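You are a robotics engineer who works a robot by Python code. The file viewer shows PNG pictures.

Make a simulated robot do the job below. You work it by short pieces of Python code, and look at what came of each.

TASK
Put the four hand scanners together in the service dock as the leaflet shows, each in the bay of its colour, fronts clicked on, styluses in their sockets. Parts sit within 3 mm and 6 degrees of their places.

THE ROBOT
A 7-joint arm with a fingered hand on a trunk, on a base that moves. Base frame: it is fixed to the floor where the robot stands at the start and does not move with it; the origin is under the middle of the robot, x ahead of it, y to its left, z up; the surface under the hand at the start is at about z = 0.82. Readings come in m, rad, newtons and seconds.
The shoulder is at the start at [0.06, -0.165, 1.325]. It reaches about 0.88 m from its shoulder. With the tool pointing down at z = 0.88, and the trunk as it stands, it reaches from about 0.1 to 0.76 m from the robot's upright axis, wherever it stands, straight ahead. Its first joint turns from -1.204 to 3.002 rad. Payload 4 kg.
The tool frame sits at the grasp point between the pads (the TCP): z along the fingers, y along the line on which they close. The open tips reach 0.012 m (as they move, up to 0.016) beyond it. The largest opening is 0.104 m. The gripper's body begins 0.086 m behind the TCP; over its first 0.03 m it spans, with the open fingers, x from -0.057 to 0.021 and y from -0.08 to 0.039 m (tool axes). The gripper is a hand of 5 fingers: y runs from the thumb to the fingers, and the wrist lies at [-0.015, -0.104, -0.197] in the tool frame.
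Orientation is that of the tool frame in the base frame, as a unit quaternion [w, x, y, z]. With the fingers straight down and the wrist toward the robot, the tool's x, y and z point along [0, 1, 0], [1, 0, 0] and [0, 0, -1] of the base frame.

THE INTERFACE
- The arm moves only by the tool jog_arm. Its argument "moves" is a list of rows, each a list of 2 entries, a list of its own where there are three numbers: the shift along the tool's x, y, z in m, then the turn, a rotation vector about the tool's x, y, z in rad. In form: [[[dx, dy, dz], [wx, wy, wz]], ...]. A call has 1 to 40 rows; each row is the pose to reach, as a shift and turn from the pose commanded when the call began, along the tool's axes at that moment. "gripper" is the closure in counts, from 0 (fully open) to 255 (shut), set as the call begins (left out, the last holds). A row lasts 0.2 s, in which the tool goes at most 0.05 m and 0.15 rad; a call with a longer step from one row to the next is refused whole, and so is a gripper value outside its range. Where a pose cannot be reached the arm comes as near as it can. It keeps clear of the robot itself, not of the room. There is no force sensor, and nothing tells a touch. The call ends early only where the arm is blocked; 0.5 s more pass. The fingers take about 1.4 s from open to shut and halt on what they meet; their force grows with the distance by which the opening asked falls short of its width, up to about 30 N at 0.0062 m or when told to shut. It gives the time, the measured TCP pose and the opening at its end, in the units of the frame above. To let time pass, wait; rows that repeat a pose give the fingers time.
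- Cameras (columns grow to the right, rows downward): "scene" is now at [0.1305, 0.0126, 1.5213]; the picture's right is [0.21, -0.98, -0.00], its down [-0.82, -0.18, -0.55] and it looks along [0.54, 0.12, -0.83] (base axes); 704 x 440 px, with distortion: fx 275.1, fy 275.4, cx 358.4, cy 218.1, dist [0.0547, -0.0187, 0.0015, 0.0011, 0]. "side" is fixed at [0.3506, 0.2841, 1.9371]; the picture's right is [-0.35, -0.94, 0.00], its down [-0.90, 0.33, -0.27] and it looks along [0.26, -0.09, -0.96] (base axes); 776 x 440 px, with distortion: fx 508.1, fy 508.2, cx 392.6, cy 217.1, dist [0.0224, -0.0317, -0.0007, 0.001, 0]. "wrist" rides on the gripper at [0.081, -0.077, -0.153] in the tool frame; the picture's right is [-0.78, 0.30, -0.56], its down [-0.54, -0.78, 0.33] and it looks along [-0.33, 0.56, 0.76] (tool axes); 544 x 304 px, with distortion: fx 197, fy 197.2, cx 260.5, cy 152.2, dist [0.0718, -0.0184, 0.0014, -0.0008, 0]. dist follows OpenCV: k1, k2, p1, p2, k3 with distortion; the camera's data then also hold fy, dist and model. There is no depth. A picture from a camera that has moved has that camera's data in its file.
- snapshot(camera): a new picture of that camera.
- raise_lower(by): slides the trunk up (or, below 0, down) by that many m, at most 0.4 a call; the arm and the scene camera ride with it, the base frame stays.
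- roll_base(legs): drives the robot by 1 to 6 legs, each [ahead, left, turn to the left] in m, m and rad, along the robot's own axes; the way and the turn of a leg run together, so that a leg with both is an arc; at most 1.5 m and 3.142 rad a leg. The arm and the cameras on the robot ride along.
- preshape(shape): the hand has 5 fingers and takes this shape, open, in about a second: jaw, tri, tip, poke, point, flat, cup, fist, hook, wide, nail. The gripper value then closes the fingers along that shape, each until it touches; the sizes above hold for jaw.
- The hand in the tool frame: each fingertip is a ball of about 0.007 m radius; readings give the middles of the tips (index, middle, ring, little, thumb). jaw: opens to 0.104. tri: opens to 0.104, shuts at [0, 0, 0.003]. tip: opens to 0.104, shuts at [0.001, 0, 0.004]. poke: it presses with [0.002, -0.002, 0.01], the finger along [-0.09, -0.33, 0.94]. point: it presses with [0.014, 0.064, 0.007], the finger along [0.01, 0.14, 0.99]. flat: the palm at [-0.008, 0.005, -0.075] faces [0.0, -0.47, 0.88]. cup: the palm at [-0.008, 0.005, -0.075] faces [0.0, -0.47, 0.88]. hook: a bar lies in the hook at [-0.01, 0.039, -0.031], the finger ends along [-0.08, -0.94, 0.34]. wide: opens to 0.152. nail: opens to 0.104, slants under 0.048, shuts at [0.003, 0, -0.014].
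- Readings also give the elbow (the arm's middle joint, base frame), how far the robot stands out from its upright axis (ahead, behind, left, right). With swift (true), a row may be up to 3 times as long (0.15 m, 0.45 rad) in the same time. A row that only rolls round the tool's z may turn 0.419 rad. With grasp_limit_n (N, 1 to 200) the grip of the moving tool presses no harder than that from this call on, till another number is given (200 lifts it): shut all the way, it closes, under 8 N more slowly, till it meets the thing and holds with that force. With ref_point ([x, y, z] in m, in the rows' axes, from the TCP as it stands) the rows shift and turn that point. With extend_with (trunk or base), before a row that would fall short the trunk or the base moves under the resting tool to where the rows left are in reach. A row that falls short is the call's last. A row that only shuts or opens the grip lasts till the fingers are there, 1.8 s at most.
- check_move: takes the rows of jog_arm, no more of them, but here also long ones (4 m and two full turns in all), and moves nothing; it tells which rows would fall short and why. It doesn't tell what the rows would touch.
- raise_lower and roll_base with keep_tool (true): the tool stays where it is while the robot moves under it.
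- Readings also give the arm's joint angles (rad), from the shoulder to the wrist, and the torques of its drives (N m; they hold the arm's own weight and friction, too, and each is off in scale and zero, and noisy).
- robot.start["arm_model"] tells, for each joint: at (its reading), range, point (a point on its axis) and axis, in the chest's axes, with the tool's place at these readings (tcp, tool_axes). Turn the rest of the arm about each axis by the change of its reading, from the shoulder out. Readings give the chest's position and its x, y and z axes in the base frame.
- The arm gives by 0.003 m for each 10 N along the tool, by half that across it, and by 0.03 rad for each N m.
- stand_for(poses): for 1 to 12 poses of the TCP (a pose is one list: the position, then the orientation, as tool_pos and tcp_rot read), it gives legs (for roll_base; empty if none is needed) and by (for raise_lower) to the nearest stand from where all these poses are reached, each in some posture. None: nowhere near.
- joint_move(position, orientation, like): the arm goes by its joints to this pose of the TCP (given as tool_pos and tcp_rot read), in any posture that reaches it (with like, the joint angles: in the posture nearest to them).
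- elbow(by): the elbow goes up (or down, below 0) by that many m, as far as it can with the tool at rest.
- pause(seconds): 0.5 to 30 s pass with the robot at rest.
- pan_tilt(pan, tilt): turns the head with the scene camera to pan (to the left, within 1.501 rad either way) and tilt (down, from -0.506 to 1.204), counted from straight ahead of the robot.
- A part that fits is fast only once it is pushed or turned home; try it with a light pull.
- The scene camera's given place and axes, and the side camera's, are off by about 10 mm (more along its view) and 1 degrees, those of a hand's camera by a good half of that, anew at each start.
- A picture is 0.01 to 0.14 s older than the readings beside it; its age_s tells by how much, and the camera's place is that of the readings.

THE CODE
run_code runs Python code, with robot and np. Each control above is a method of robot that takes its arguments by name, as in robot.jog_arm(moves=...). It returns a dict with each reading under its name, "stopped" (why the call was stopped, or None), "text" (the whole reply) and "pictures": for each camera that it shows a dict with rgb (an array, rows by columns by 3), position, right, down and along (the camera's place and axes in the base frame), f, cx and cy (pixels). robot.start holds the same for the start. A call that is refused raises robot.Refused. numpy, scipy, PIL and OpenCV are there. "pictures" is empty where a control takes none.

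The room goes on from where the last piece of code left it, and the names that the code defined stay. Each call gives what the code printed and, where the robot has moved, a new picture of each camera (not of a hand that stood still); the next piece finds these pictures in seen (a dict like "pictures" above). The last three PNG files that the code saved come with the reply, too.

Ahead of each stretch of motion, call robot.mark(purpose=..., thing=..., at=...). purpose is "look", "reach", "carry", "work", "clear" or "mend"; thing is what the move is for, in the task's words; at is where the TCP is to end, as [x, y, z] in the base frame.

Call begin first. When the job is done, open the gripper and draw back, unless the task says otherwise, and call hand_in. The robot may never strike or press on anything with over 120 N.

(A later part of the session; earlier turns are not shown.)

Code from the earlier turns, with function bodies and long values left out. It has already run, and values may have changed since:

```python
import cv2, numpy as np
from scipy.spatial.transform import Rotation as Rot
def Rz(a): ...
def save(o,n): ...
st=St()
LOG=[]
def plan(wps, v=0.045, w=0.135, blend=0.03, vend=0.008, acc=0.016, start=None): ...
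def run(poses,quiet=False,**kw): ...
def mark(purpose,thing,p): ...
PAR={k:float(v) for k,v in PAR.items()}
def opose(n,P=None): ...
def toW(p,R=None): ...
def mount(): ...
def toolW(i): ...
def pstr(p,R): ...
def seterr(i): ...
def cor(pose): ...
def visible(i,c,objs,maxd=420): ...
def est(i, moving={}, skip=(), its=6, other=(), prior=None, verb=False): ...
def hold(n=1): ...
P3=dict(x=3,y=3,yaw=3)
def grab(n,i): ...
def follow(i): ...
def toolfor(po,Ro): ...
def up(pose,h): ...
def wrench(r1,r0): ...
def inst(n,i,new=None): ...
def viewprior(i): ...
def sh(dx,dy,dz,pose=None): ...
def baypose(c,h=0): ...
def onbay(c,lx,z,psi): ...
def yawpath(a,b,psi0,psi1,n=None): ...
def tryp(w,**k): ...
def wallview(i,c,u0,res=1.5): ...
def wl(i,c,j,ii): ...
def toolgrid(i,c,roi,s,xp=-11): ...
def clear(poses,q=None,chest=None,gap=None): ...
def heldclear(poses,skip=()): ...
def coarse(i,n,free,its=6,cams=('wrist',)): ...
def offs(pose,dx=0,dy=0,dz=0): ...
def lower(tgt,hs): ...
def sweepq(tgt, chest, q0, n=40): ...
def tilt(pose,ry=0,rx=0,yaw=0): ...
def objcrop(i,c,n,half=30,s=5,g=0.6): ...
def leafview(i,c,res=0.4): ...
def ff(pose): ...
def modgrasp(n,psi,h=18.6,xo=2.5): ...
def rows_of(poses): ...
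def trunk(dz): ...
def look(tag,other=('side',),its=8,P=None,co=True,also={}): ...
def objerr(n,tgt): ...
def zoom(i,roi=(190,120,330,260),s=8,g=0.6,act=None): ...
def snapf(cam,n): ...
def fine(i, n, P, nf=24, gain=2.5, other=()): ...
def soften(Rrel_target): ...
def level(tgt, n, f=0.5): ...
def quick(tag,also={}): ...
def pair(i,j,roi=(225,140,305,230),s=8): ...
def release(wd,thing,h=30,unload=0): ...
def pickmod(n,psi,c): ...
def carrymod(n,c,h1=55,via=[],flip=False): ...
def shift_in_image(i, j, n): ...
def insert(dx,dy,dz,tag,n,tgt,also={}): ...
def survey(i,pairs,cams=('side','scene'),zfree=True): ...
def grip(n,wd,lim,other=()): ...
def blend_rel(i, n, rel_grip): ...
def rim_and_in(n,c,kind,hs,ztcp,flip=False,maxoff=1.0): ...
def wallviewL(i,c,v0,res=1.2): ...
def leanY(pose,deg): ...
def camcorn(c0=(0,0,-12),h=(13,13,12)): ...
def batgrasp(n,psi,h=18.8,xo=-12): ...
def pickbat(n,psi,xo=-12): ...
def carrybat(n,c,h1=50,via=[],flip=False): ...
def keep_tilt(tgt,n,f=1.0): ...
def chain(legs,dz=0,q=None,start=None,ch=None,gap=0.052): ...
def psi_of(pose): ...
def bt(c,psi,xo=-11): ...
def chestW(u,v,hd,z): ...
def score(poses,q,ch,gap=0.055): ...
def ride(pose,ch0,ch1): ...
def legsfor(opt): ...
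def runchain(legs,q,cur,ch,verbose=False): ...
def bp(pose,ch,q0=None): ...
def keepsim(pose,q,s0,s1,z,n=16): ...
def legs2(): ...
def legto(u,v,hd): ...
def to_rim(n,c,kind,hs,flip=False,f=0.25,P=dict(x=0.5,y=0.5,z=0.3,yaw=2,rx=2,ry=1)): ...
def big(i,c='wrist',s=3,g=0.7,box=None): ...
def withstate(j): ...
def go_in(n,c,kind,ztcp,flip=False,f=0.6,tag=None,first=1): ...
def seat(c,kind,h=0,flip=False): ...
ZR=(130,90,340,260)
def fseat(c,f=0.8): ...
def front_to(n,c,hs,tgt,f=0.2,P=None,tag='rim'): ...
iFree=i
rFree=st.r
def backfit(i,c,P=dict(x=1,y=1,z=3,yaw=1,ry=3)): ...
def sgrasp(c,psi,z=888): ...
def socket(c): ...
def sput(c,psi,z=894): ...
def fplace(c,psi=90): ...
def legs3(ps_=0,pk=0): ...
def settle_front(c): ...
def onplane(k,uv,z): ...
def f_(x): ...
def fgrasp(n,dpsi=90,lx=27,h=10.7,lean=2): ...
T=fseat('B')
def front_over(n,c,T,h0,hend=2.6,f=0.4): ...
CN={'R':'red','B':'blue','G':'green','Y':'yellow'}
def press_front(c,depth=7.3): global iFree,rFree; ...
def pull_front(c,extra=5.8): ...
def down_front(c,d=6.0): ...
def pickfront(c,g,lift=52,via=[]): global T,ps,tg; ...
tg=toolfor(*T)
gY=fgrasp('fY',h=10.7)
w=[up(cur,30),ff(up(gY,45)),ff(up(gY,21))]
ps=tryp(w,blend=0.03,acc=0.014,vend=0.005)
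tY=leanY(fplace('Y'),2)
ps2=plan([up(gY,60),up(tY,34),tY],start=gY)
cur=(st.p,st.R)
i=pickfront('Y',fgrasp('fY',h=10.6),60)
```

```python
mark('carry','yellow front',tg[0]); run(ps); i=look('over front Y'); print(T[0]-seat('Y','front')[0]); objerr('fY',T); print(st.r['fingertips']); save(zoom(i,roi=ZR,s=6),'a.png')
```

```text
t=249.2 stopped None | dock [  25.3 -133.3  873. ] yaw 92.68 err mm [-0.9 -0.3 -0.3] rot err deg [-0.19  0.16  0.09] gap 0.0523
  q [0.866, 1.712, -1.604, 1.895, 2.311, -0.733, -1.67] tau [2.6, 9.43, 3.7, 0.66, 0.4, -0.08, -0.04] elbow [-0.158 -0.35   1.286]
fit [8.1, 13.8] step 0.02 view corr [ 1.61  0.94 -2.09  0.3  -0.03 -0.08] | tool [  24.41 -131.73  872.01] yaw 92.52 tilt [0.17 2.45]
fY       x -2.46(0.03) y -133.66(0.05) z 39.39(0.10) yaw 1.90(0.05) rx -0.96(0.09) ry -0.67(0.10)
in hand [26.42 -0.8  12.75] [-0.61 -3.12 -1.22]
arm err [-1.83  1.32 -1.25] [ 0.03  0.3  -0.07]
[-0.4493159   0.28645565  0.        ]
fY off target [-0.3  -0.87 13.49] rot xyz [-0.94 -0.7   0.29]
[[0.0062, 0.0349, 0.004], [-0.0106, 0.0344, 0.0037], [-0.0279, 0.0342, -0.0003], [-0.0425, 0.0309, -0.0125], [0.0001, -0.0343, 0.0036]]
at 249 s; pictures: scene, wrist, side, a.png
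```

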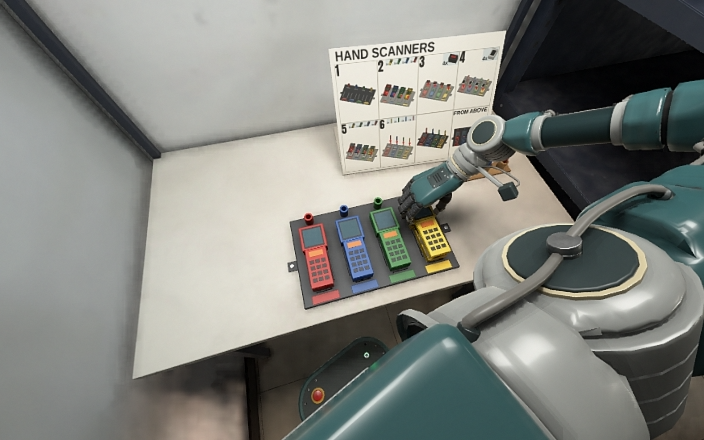

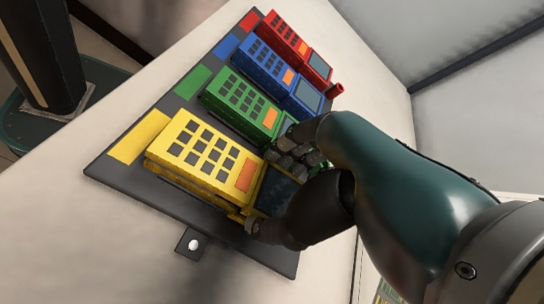

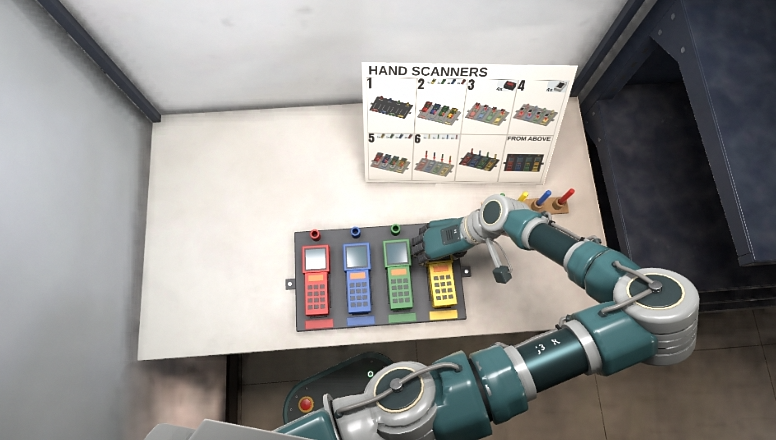

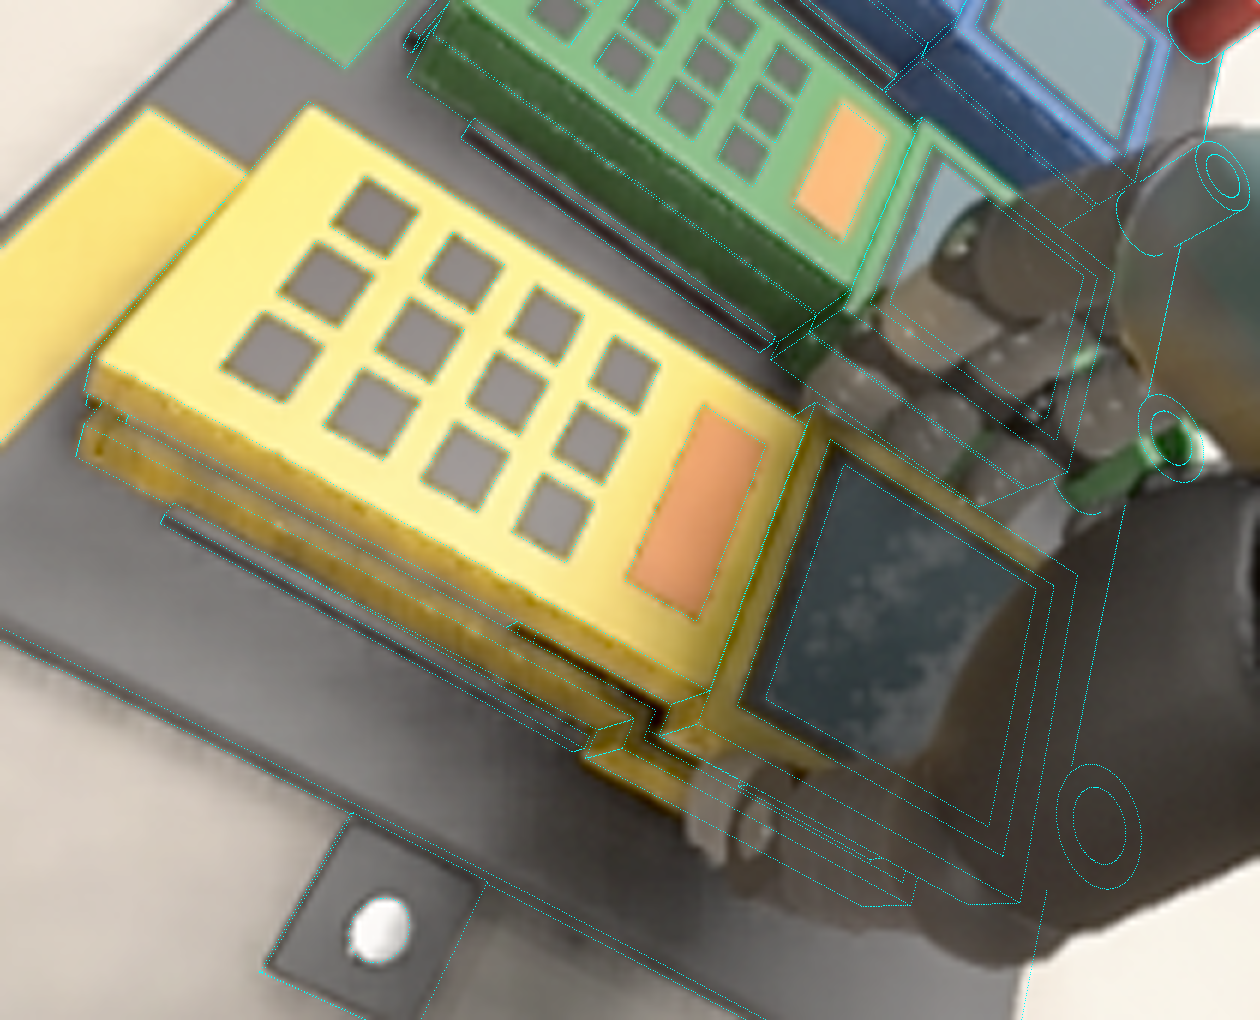

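```python
T=offs(fseat('Y'),dx=-0.3); i=front_to('fY','Y',[12.8,11.6],T,f=0.5)
```

```text
t=249.9 stopped None | dock [  25.5 -132.2  870.4] yaw 91.97 err mm [-0.8  0.2 -0.8] rot err deg [ 0.06  0.29 -0.33] gap 0.0523
  q [0.866, 1.707, -1.611, 1.883, 2.337, -0.733, -1.686] tau [2.73, 8.68, 3.44, 0.4, 0.39, -0.07, -0.04] elbow [-0.157 -0.347  1.284]
fit [8.2, 12.5] step 0.01 view corr [ 0.85 -0.39 -1.57  0.28  0.04 -0.03] | tool [  24.88 -130.96  870.01] yaw 91.99 tilt [0.86 2.9 ]
fY       x -2.41(0.03) y -132.30(0.05) z 37.95(0.09) yaw 0.84(0.05) rx -0.66(0.08) ry -0.32(0.10)
in hand [26.73 -0.57 12.4 ] [-1.15 -3.2  -1.56]
arm err [-1.44  1.45 -1.2 ] [ 0.22  0.4  -0.3 ]
fY off target [ 0.06  0.49 12.05] rot xyz [-0.65 -0.33 -0.76]
[[0.0062, 0.0349, 0.004], [-0.0095, 0.0342, 0.004], [-0.0281, 0.0333, -0.0003], [-0.0425, 0.0309, -0.0125], [0.0001, -0.0343, 0.0036]]
F [-1.9 -0.2  2.3] M [-0.19 -0.43 -0.2 ] | F only [-0.1 -0.5  1.3]
at 250 s; pictures: scene, wrist, side, a.png
```

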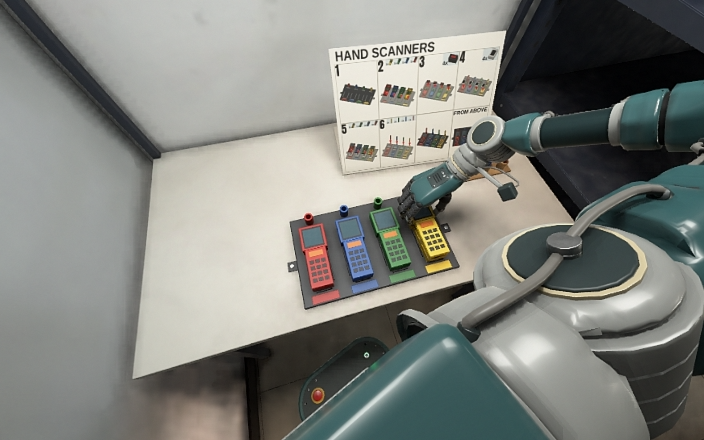

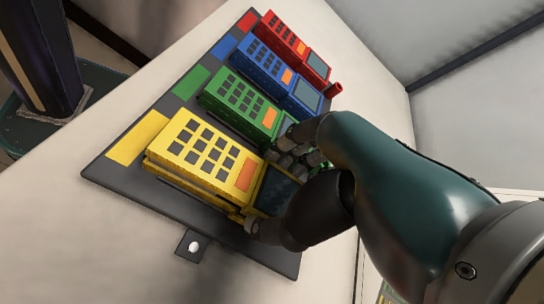

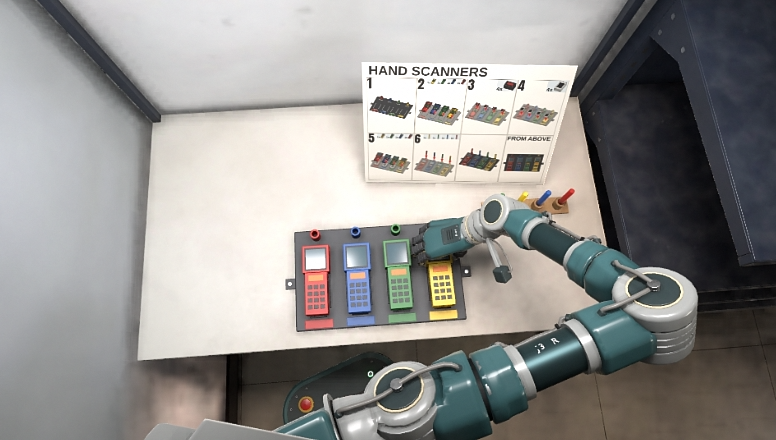

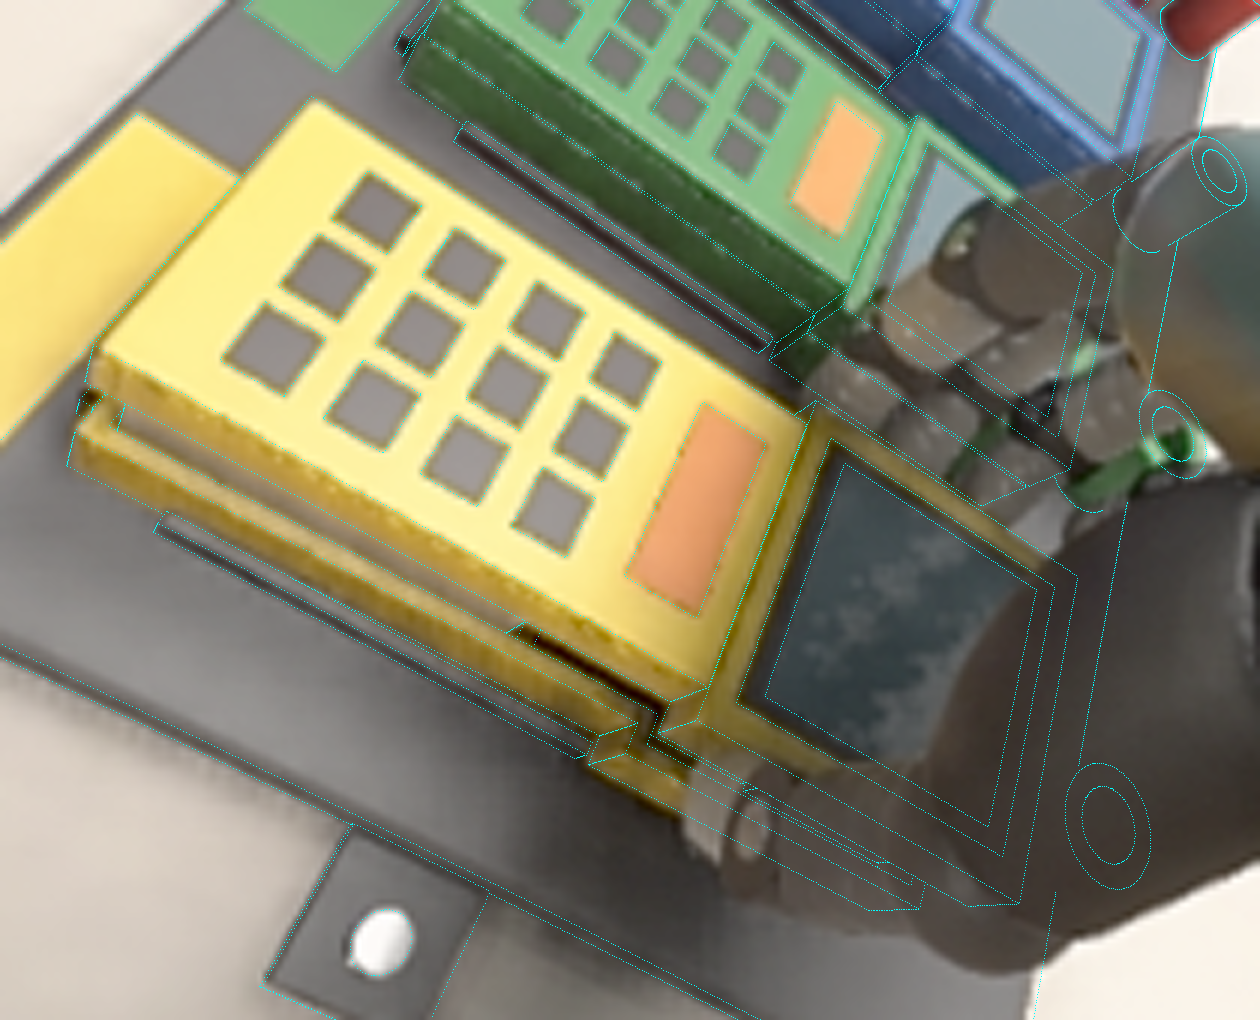

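```python
def partial(T,n,f):
    p,R=opose(n); d=p-T[0]; d[2]=0; a=Rot.from_matrix(R@T[1].T).as_rotvec()[2]; return (T[0]+f*d,Rz(f*a)@T[1])
j=len(LOG)-1; T2=partial(T,'fY',0.25); S=partial(fseat('Y',0.25),'fY',0.2)
run(lower(keep_tilt(T2,'fY',0.9),[11.8,10.8,8.8,6.6])+lower(keep_tilt(S,'fY',0.9),[4.2,2.8]))
i=look('low front Y',co=False,P=dict(x=1,y=1,z=1,yaw=1,rx=1,ry=2)); objerr('fY',seat('Y','front')); print(st.r['fingertips']); wrench(st.r,LOG[j]['r']); save(zoom(i,roi=ZR,s=6),'a.png')
```

```text
t=251.4 stopped None | dock [  25.8 -132.4  862.5] yaw 92.55 err mm [-1.   0.3  0.6] rot err deg [ 0.1   0.38 -0.38] gap 0.0522
  q [0.859, 1.682, -1.623, 1.861, 2.347, -0.726, -1.71] tau [3.06, 8.72, 3.69, 0.57, 0.41, -0.01, -0.03] elbow [-0.15  -0.347  1.277]
fit [7.8, 13.3] step 0.02 view corr [ 0.41  0.38 -0.09  0.19  0.07  0.05] | tool [  25.36 -130.86  860.47] yaw 92.51 tilt [0.9 3. ]
fY       x -1.63(0.03) y -132.79(0.06) z 27.61(0.10) yaw 1.83(0.05) rx 0.01(0.09) ry -1.29(0.10)
in hand [26.4  -0.96 13.22] [-0.65 -4.26 -0.99]
arm err [-1.39  1.81 -1.48] [ 0.23  0.46 -0.42]
fY off target [0.09 0.29 1.71] rot xyz [ 0.05 -1.29  0.18]
[[0.0062, 0.0326, 0.0042], [-0.0109, 0.0336, 0.003], [-0.0272, 0.0331, -0.0006], [-0.0425, 0.0309, -0.0125], [0.0001, -0.0343, 0.0036]]
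F [ 0.1 -0.6 -1. ] M [0.2  0.1  0.04] | F only [-0.3 -0.2 -0.5]
at 251 s; pictures: scene, wrist, side, a.png
```

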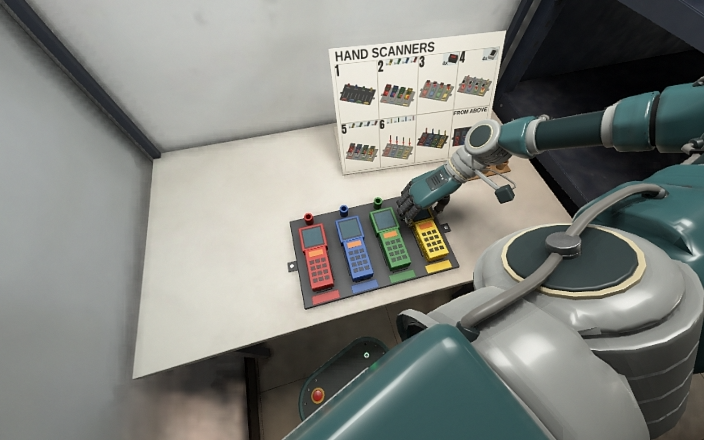

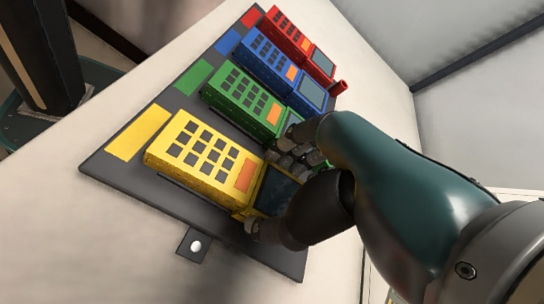

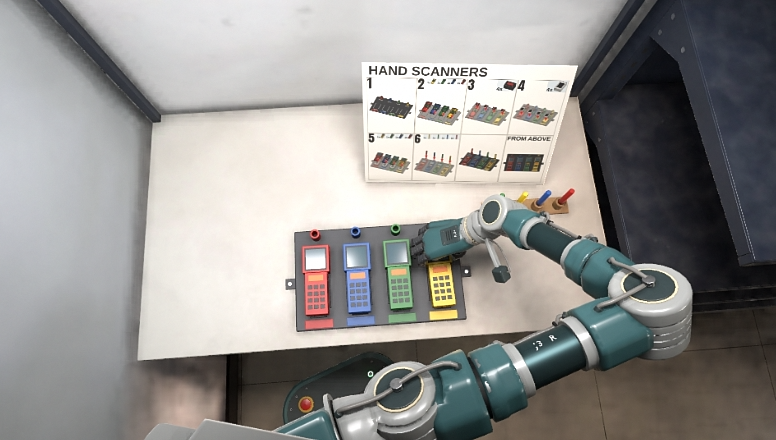

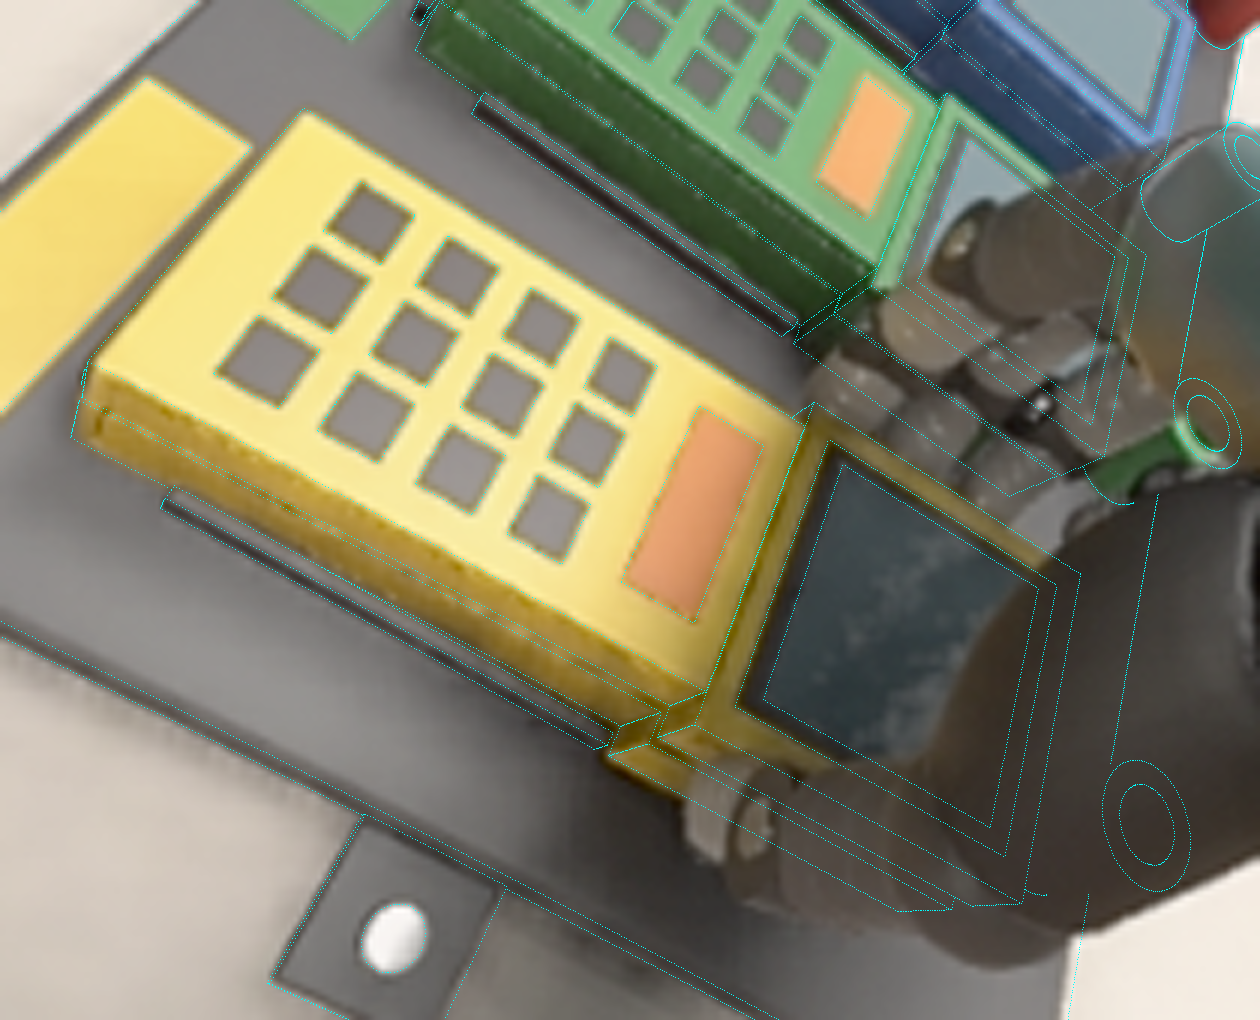

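```python
st.rel=(st.rel[0]+[0.2,0,-0.6],st.rel[1]@Rot.from_euler('Y',0.9,degrees=True).as_matrix()); follow(i)
def press_front(c,depth=7.3,hs=None):
    global rFree,iFree
    n='f'+c; iFree=len(LOG)-1; rFree=st.r; S=keep_tilt(fseat(c,0.15),n,0.8); h0=(opose(n)[0]-S[0])[2]
    mark('work',CN[c]+' front',toolfor(*S)[0])
    run(lower(S,[0.6,-1.8,-4.6,-depth]),grasp_limit_n=22)
    st.rel=(st.rel[0]+[0,0,-2.5],st.rel[1])
    i=look('press front '+c,co=False,P=dict(x=1,y=1,z=3,yaw=1,rx=1,ry=2),its=10); objerr(n,seat(c,'front')); print(st.r['fingertips']); wrench(st.r,rFree); save(zoom(i,roi=ZR,s=6),'a.png'); return i
i=press_front('Y')
```

```text
t=252.5 stopped None | dock [  25.4 -132.2  858.2] yaw 92.66 err mm [-1.4  0.8  5.9] rot err deg [ 0.03  0.05 -0.08] gap 0.0526
  q [0.853, 1.672, -1.63, 1.847, 2.36, -0.717, -1.731] tau [1.32, 7.58, 1.45, -0.49, -0.33, 0.32, -0.09] elbow [-0.147 -0.347  1.275]
fit [8.0, 13.9] step 0.02 view corr [-0.   -1.03 -0.71  0.33  0.07 -0.06] | tool [  25.4  -131.16  855.76] yaw 92.50 tilt [0.95 2.81]
fY       x -1.89(0.03) y -133.23(0.05) z 25.14(0.09) yaw 1.92(0.05) rx -0.39(0.09) ry 0.25(0.09)
in hand [26.85 -1.06 10.91] [-0.58 -2.52 -1.44]
arm err [-1.37  1.82  3.48] [ 0.28  0.19 -0.24]
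fY off target [-0.17 -0.15 -0.76] rot xyz [-0.4   0.24  0.27]
[[0.0062, 0.0326, 0.0042], [-0.0108, 0.033, 0.003], [-0.0272, 0.0331, -0.0006], [-0.0425, 0.0309, -0.0125], [0.0001, -0.0343, 0.0036]]
F [-0.5 -0.   9. ] M [ 0.14 -0.14 -0.05] | F only [0.1 0.3 8.8]
at 253 s; pictures: scene, wrist, side, a.png
```

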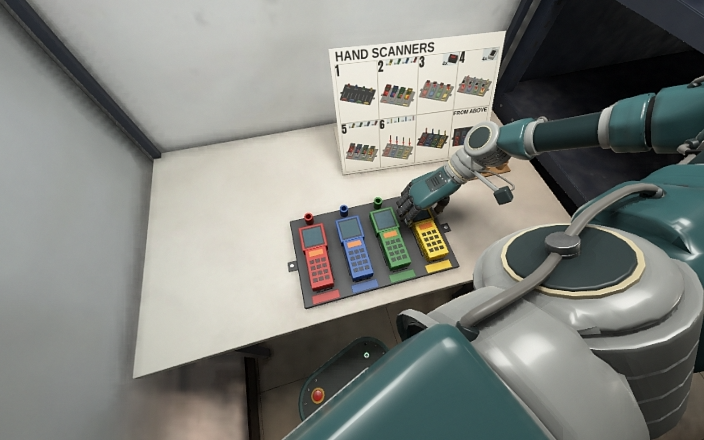

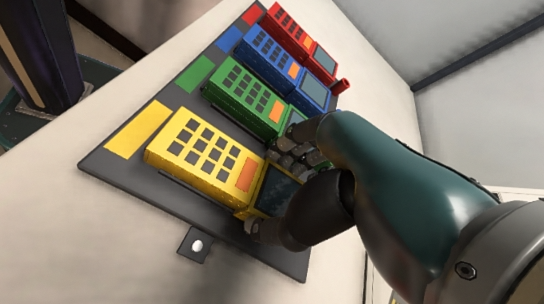

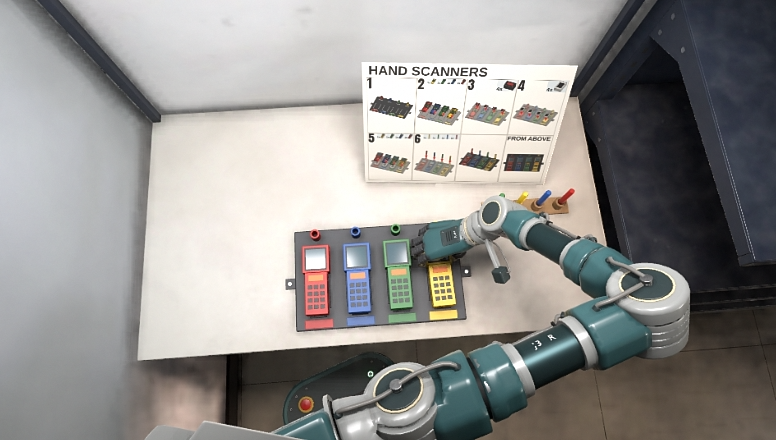

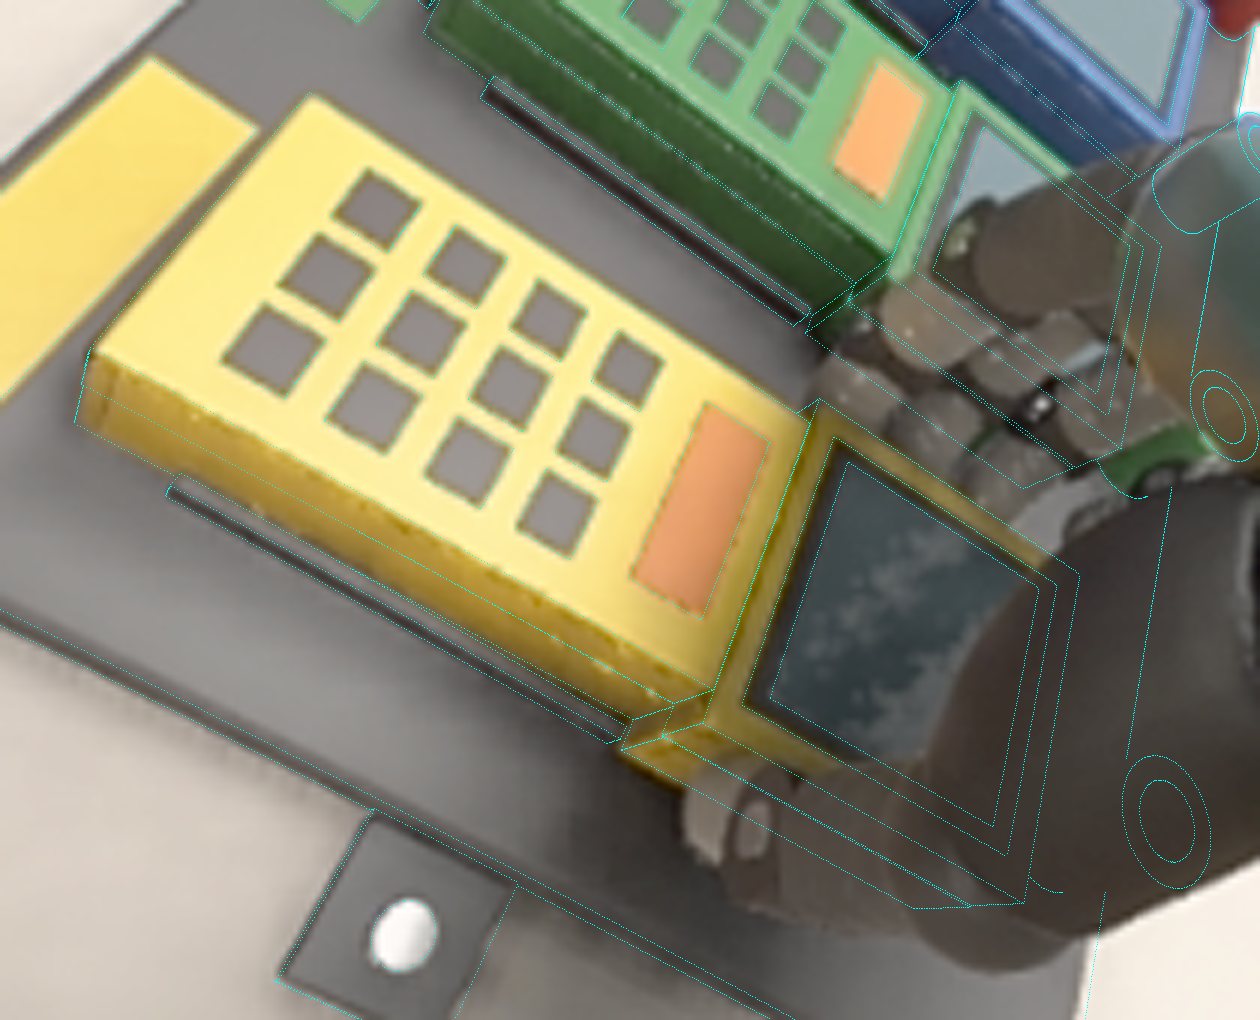

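```python
epz=-1.3; i=pull_front('Y',6.0)
```

```text
t=253.5 stopped None | dock [  25.7 -133.   863.2] yaw 92.67 err mm [-1.  -0.   0.1] rot err deg [-0.1   0.15 -0.07] gap 0.0529
  q [0.855, 1.686, -1.618, 1.864, 2.344, -0.726, -1.709] tau [4.09, 9.13, 4.2, 1.13, 0.69, -0.23, 0.05] elbow [-0.151 -0.347  1.279]
fit [8.3, 12.9] step 0.02 view corr [-0.1  -1.15  0.66  0.27  0.09 -0.07] | tool [  25.4  -131.31  861.78] yaw 92.53 tilt [0.85 2.89]
fY       x -1.66(0.03) y -133.16(0.06) z 28.60(0.10) yaw 1.73(0.05) rx -0.51(0.09) ry -2.35(0.10)
in hand [26.47 -0.87 13.5 ] [-0.76 -5.21 -1.45]
arm err [-1.37  1.67 -1.28] [ 0.18  0.26 -0.21]
fY off target [ 0.06 -0.09  2.7 ] rot xyz [-0.44 -2.36  0.07]
[[0.0062, 0.0326, 0.0042], [-0.0106, 0.0336, 0.0028], [-0.0272, 0.0331, -0.0006], [-0.0425, 0.0309, -0.0125], [0.0001, -0.0343, 0.0036]]
F [ 0.6 -0.3 -3.7] M [0.09 0.02 0.03] | F only [ 0.5 -0.1 -3.7]
[('stays', [4.8], 10.82, -1.11), ('follows', [4.9], 11.56, -2.53)]
at 254 s; pictures: scene, wrist, side, a.png, b.png
```

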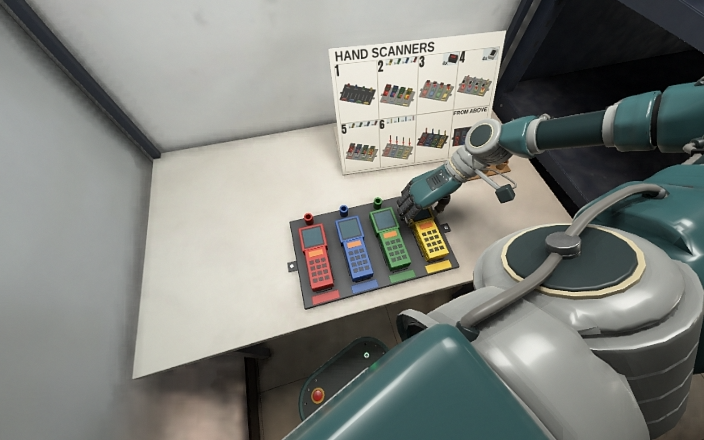

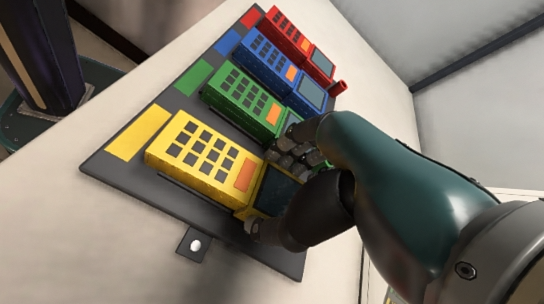

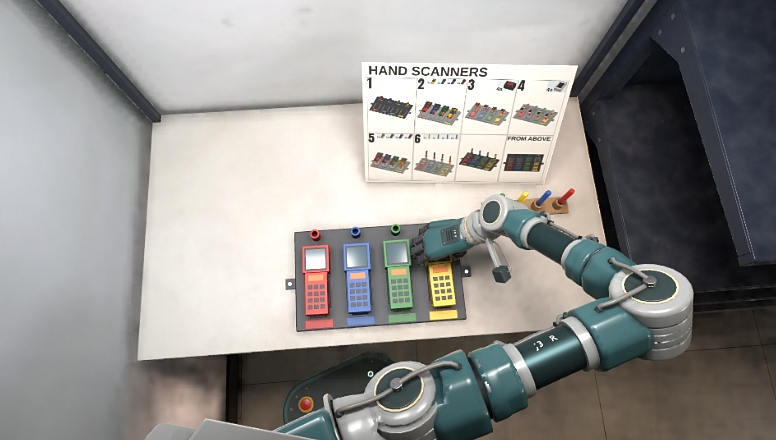

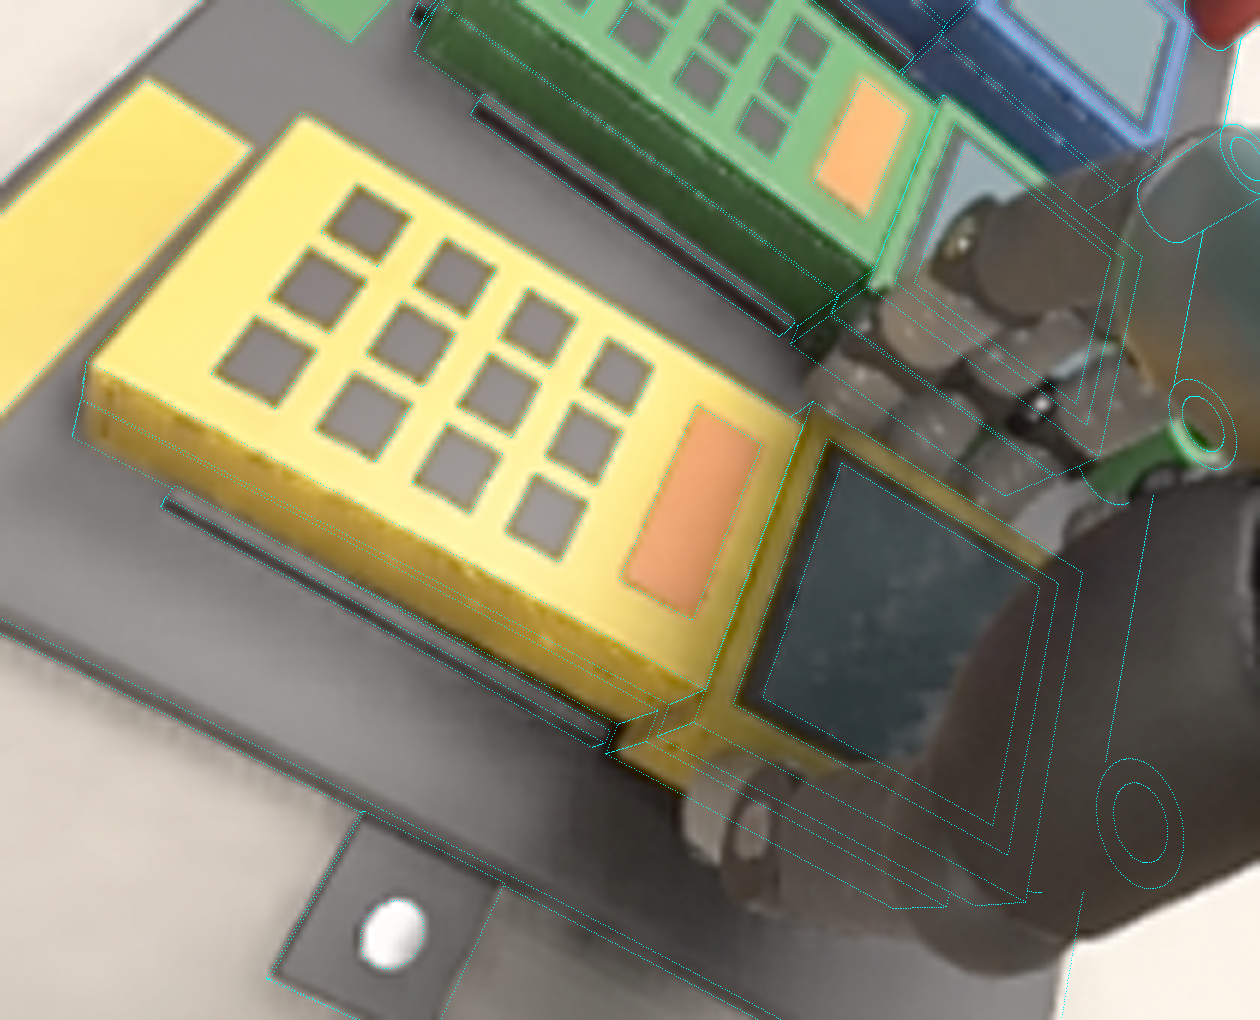

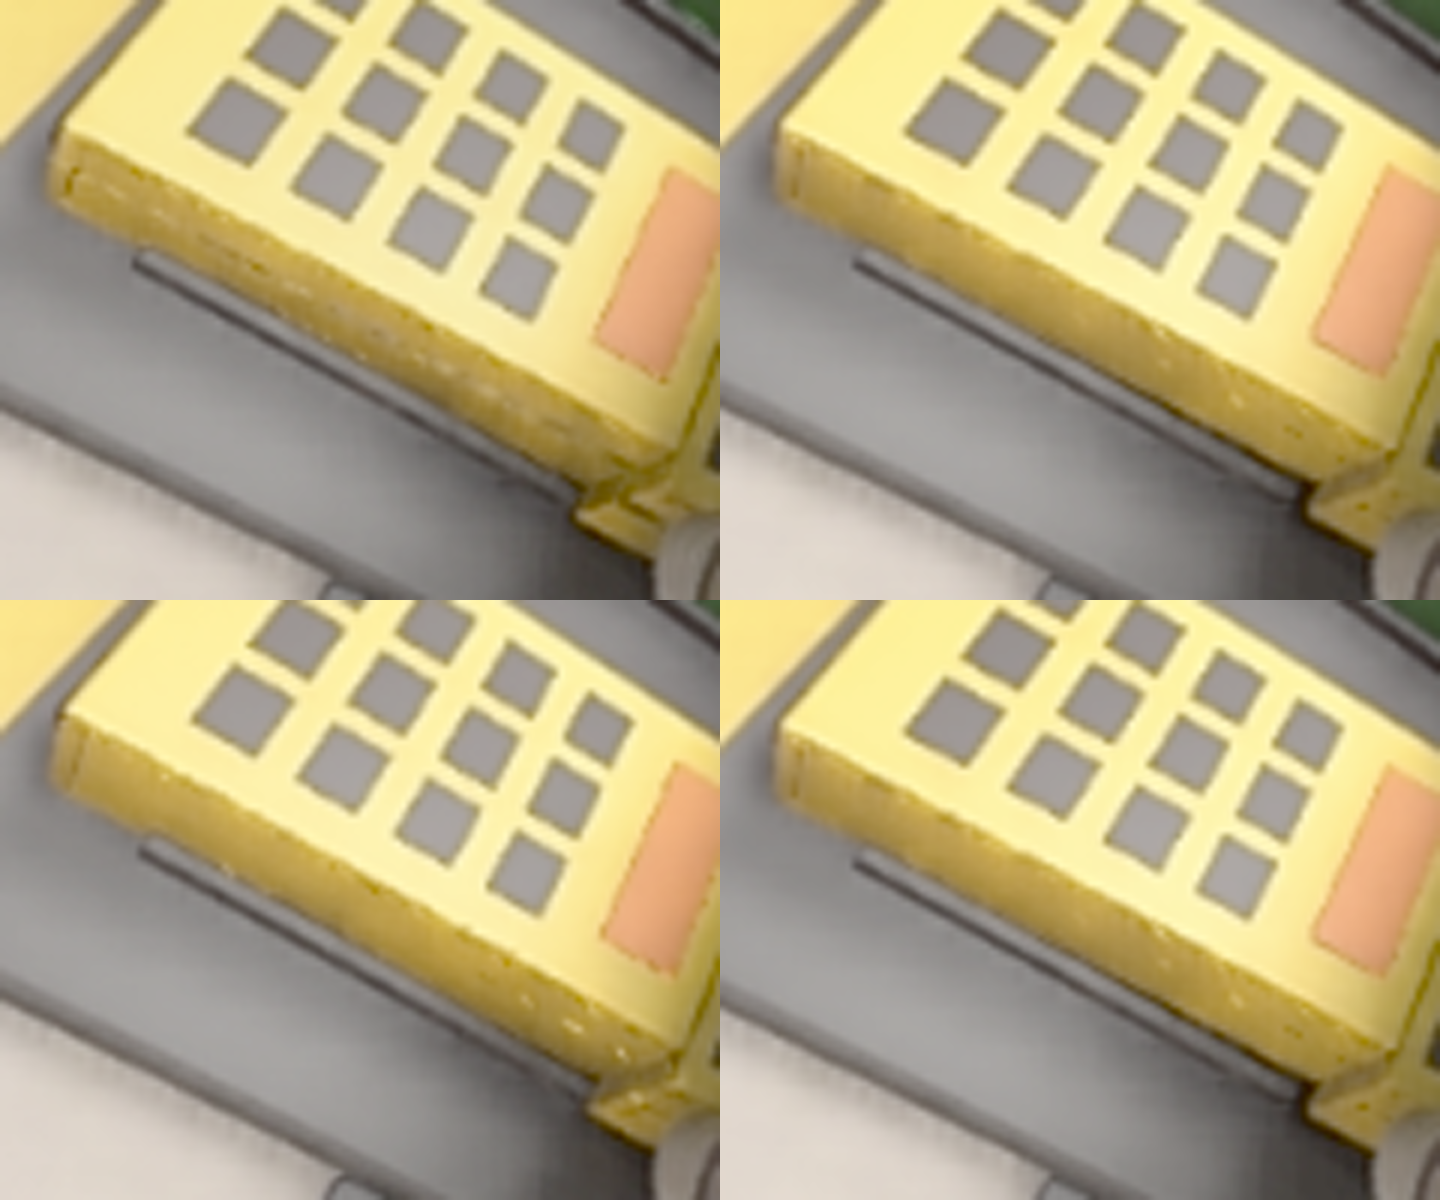

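```python
def shr(dx,dy,dz,da): p,R=sh(dx,dy,dz); return (p,Rz(np.radians(da))@R)
run([shr(0,-0.9,-1.2,-0.6),shr(0,-1.3,-3.6,-0.9),shr(0,-1.3,-5.6,-0.9),shr(0,-1.3,-6.4,-0.9)])
st.rel=(st.rel[0]+[0,0,-1.3],st.rel[1]@Rot.from_euler('Y',2.3,degrees=True).as_matrix())
i=look('down front Y',co=False,P=dict(x=1,y=1,z=2,yaw=1,rx=1,ry=3),its=10); objerr('fY',baypose('Y',16.2)); wrench(st.r,rFree); save(zoom(i,roi=ZR,s=6),'a.png')
print({k:round(PAR[k],1) for k in PAR if k.split('.')[0] in('sR','sB','sY','sG','rack','dock')})
```

```text
t=254.6 stopped None | dock [  26.2 -132.8  860.9] yaw 91.85 err mm [-0.6  1.4  4.2] rot err deg [ 0.15 -0.04  0.01] gap 0.0529
  q [0.852, 1.682, -1.625, 1.855, 2.363, -0.714, -1.723] tau [0.81, 7.41, 1.11, -0.95, -0.25, 0.36, -0.12] elbow [-0.148 -0.348  1.281]
fit [8.0, 12.7] step 0.04 view corr [-0.31 -0.06 -1.6   0.27  0.12  0.06] | tool [  25.83 -131.54  859.48] yaw 91.74 tilt [1.08 2.73]
fY       x -1.23(0.03) y -133.12(0.05) z 28.14(0.09) yaw 1.28(0.05) rx -0.42(0.09) ry -2.02(0.10)
in hand [26.58 -0.97 11.59] [-0.41 -4.73 -1.57]
arm err [-0.94  2.74  2.82] [ 0.38  0.12 -0.1 ]
fY off target [0.22 0.68 2.21] rot xyz [-0.42 -2.03  1.26]
F [-1.2  1.2 11.4] M [-0.51 -0.28 -0.07] | F only [ 0.   0.3 10. ]
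{'dock.x': -1.5, 'dock.y': 1.2, 'dock.z': 0.0, 'dock.yaw': 0.0, 'dock.rx': 0.0, 'dock.ry': 0.0, 'rack.x': 138.9, 'rack.y': -348.3, 'rack.z': 0.0, 'rack.yaw': 0.0, 'rack.rx': 0.0, 'rack.ry': 0.0, 'sG.x': 138.6, 'sG.y': -273.3, 'sG.z': 104.8, 'sG.yaw': 0.0, 'sG.rx': 0.0, 'sG.ry': 0.0, 'sY.x': 138.8, 'sY.y': -323.1, 'sY.z': 103.4, 'sY.yaw': 0.0, 'sY.rx': 0.0, 'sY.ry': 0.0, 'sB.x': 138.5, 'sB.y': -373.1, 'sB.z': 102.8, 'sB.yaw': 0.0, 'sB.rx': 0.0, 'sB.ry': 0.0, 'sR.x': 138.7, 'sR.y': -423.3, 'sR.z': 102.4, 'sR.yaw': 0.0, 'sR.rx': 0.0, 'sR.ry': 0.0}
at 255 s; pictures: scene, wrist, side, a.png
```

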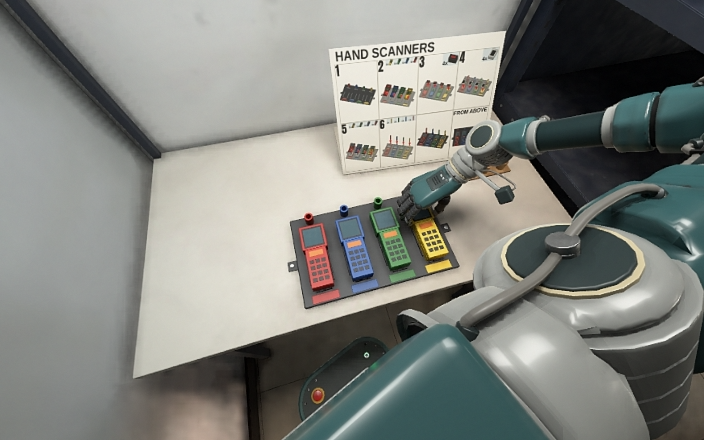

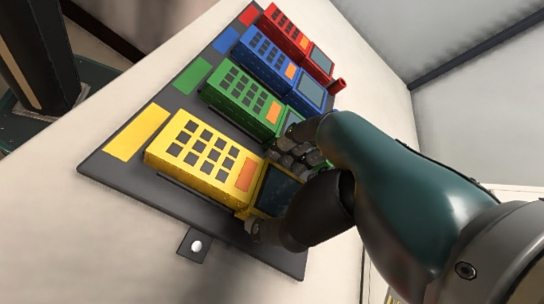

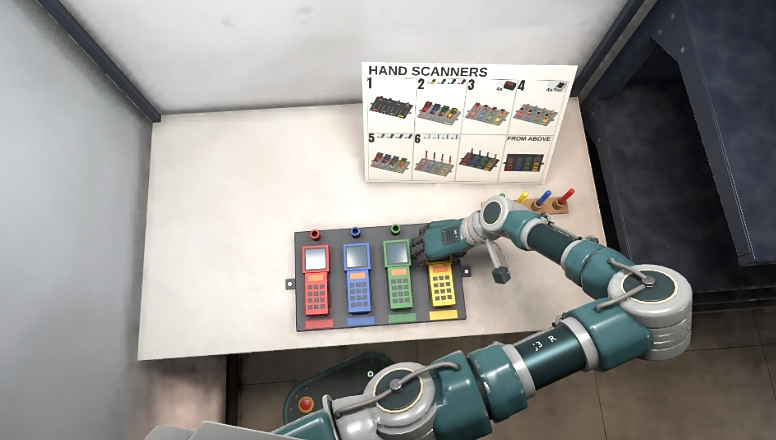

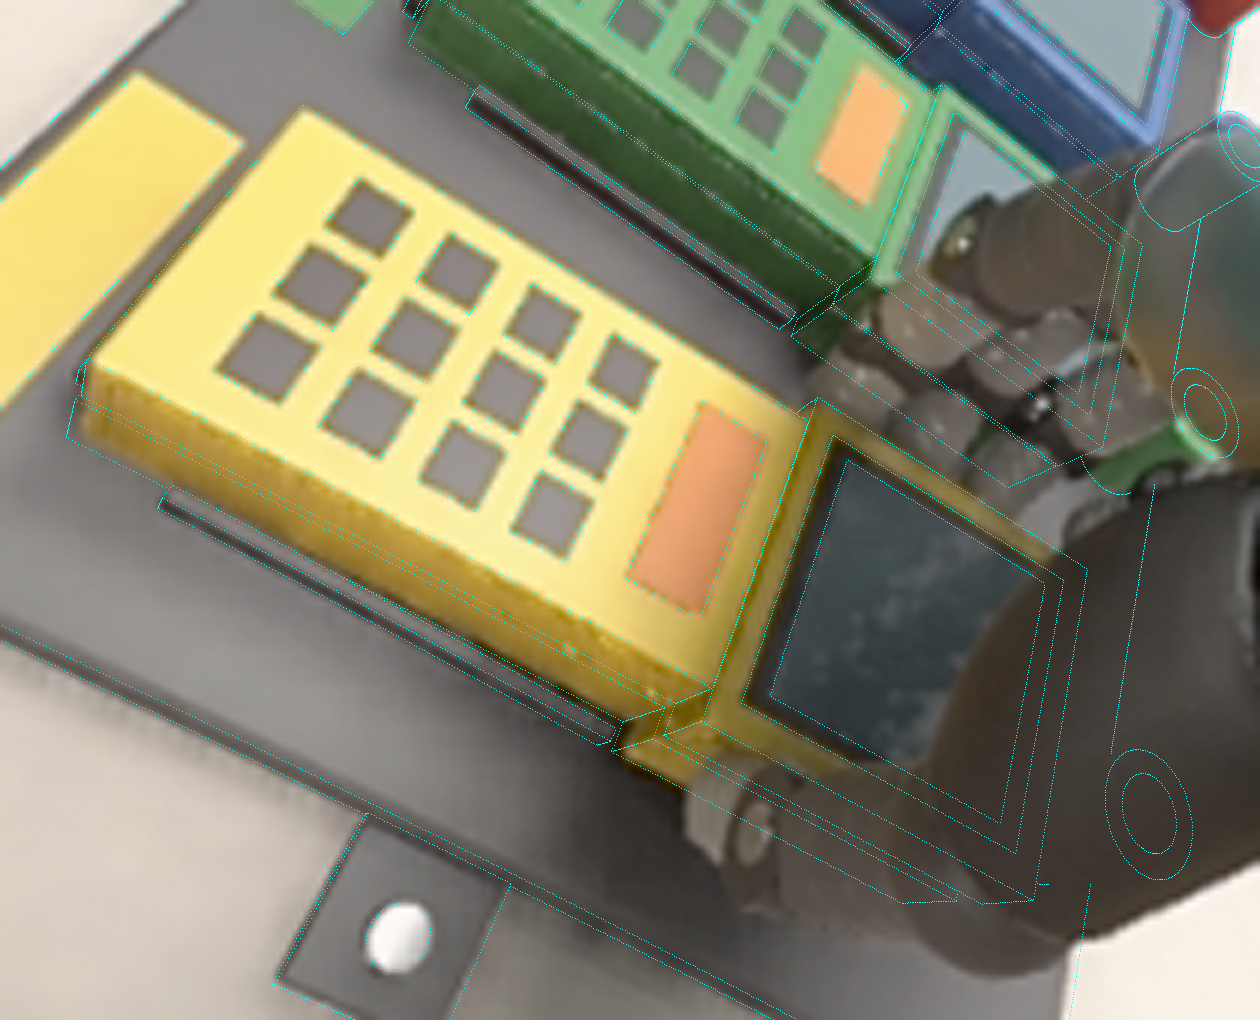

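```python
mark('mend','yellow scanner',toolfor(*baypose('Y',16.2))[0])
run([sh(0,0,3.6),sh(-0.9,0,5.0),sh(-1.6,0,5.0),sh(-1.6,0,2.5),sh(-1.6,0,0.2),sh(-1.6,0,-1.0)])
st.rel=(st.rel[0]+[0,0,0.3],st.rel[1]@Rot.from_euler('Y',1.5,degrees=True).as_matrix())
i=look('down front Y 2',co=False,P=dict(x=1,y=1,z=2,yaw=1,rx=1,ry=3),its=10); objerr('fY',baypose('Y',16.2)); wrench(st.r,rFree); save(zoom(i,roi=ZR,s=6),'a.png')
```

```text
t=256.0 stopped None | dock [  24.6 -134.2  857.8] yaw 91.85 err mm [-0.5  0.1  2.1] rot err deg [-0.02  0.28  0.01] gap 0.0522
  q [0.846, 1.681, -1.628, 1.857, 2.361, -0.707, -1.723] tau [1.87, 8.52, 2.13, 0.04, 0.04, -0.27, -0.08] elbow [-0.148 -0.348  1.281]
fit [8.0, 13.0] step 0.02 view corr [ 0.29 -1.17 -0.87  0.27 -0.03 -0.13] | tool [  24.06 -131.83  856.6 ] yaw 91.72 tilt [0.88 2.91]
fY       x -2.64(0.03) y -133.16(0.05) z 25.25(0.09) yaw 1.20(0.05) rx -0.42(0.09) ry 0.16(0.10)
in hand [26.18 -0.71 11.67] [-0.53 -2.73 -1.36]
arm err [-1.11  2.45  0.94] [ 0.17  0.3  -0.12]
fY off target [-1.19  0.64 -0.67] rot xyz [-0.45  0.15  1.18]
F [0.4 1.4 4. ] M [-0.24 -0.24 -0.18] | F only [1.4 1.  3.4]
at 256 s; pictures: scene, wrist, side, a.png
```

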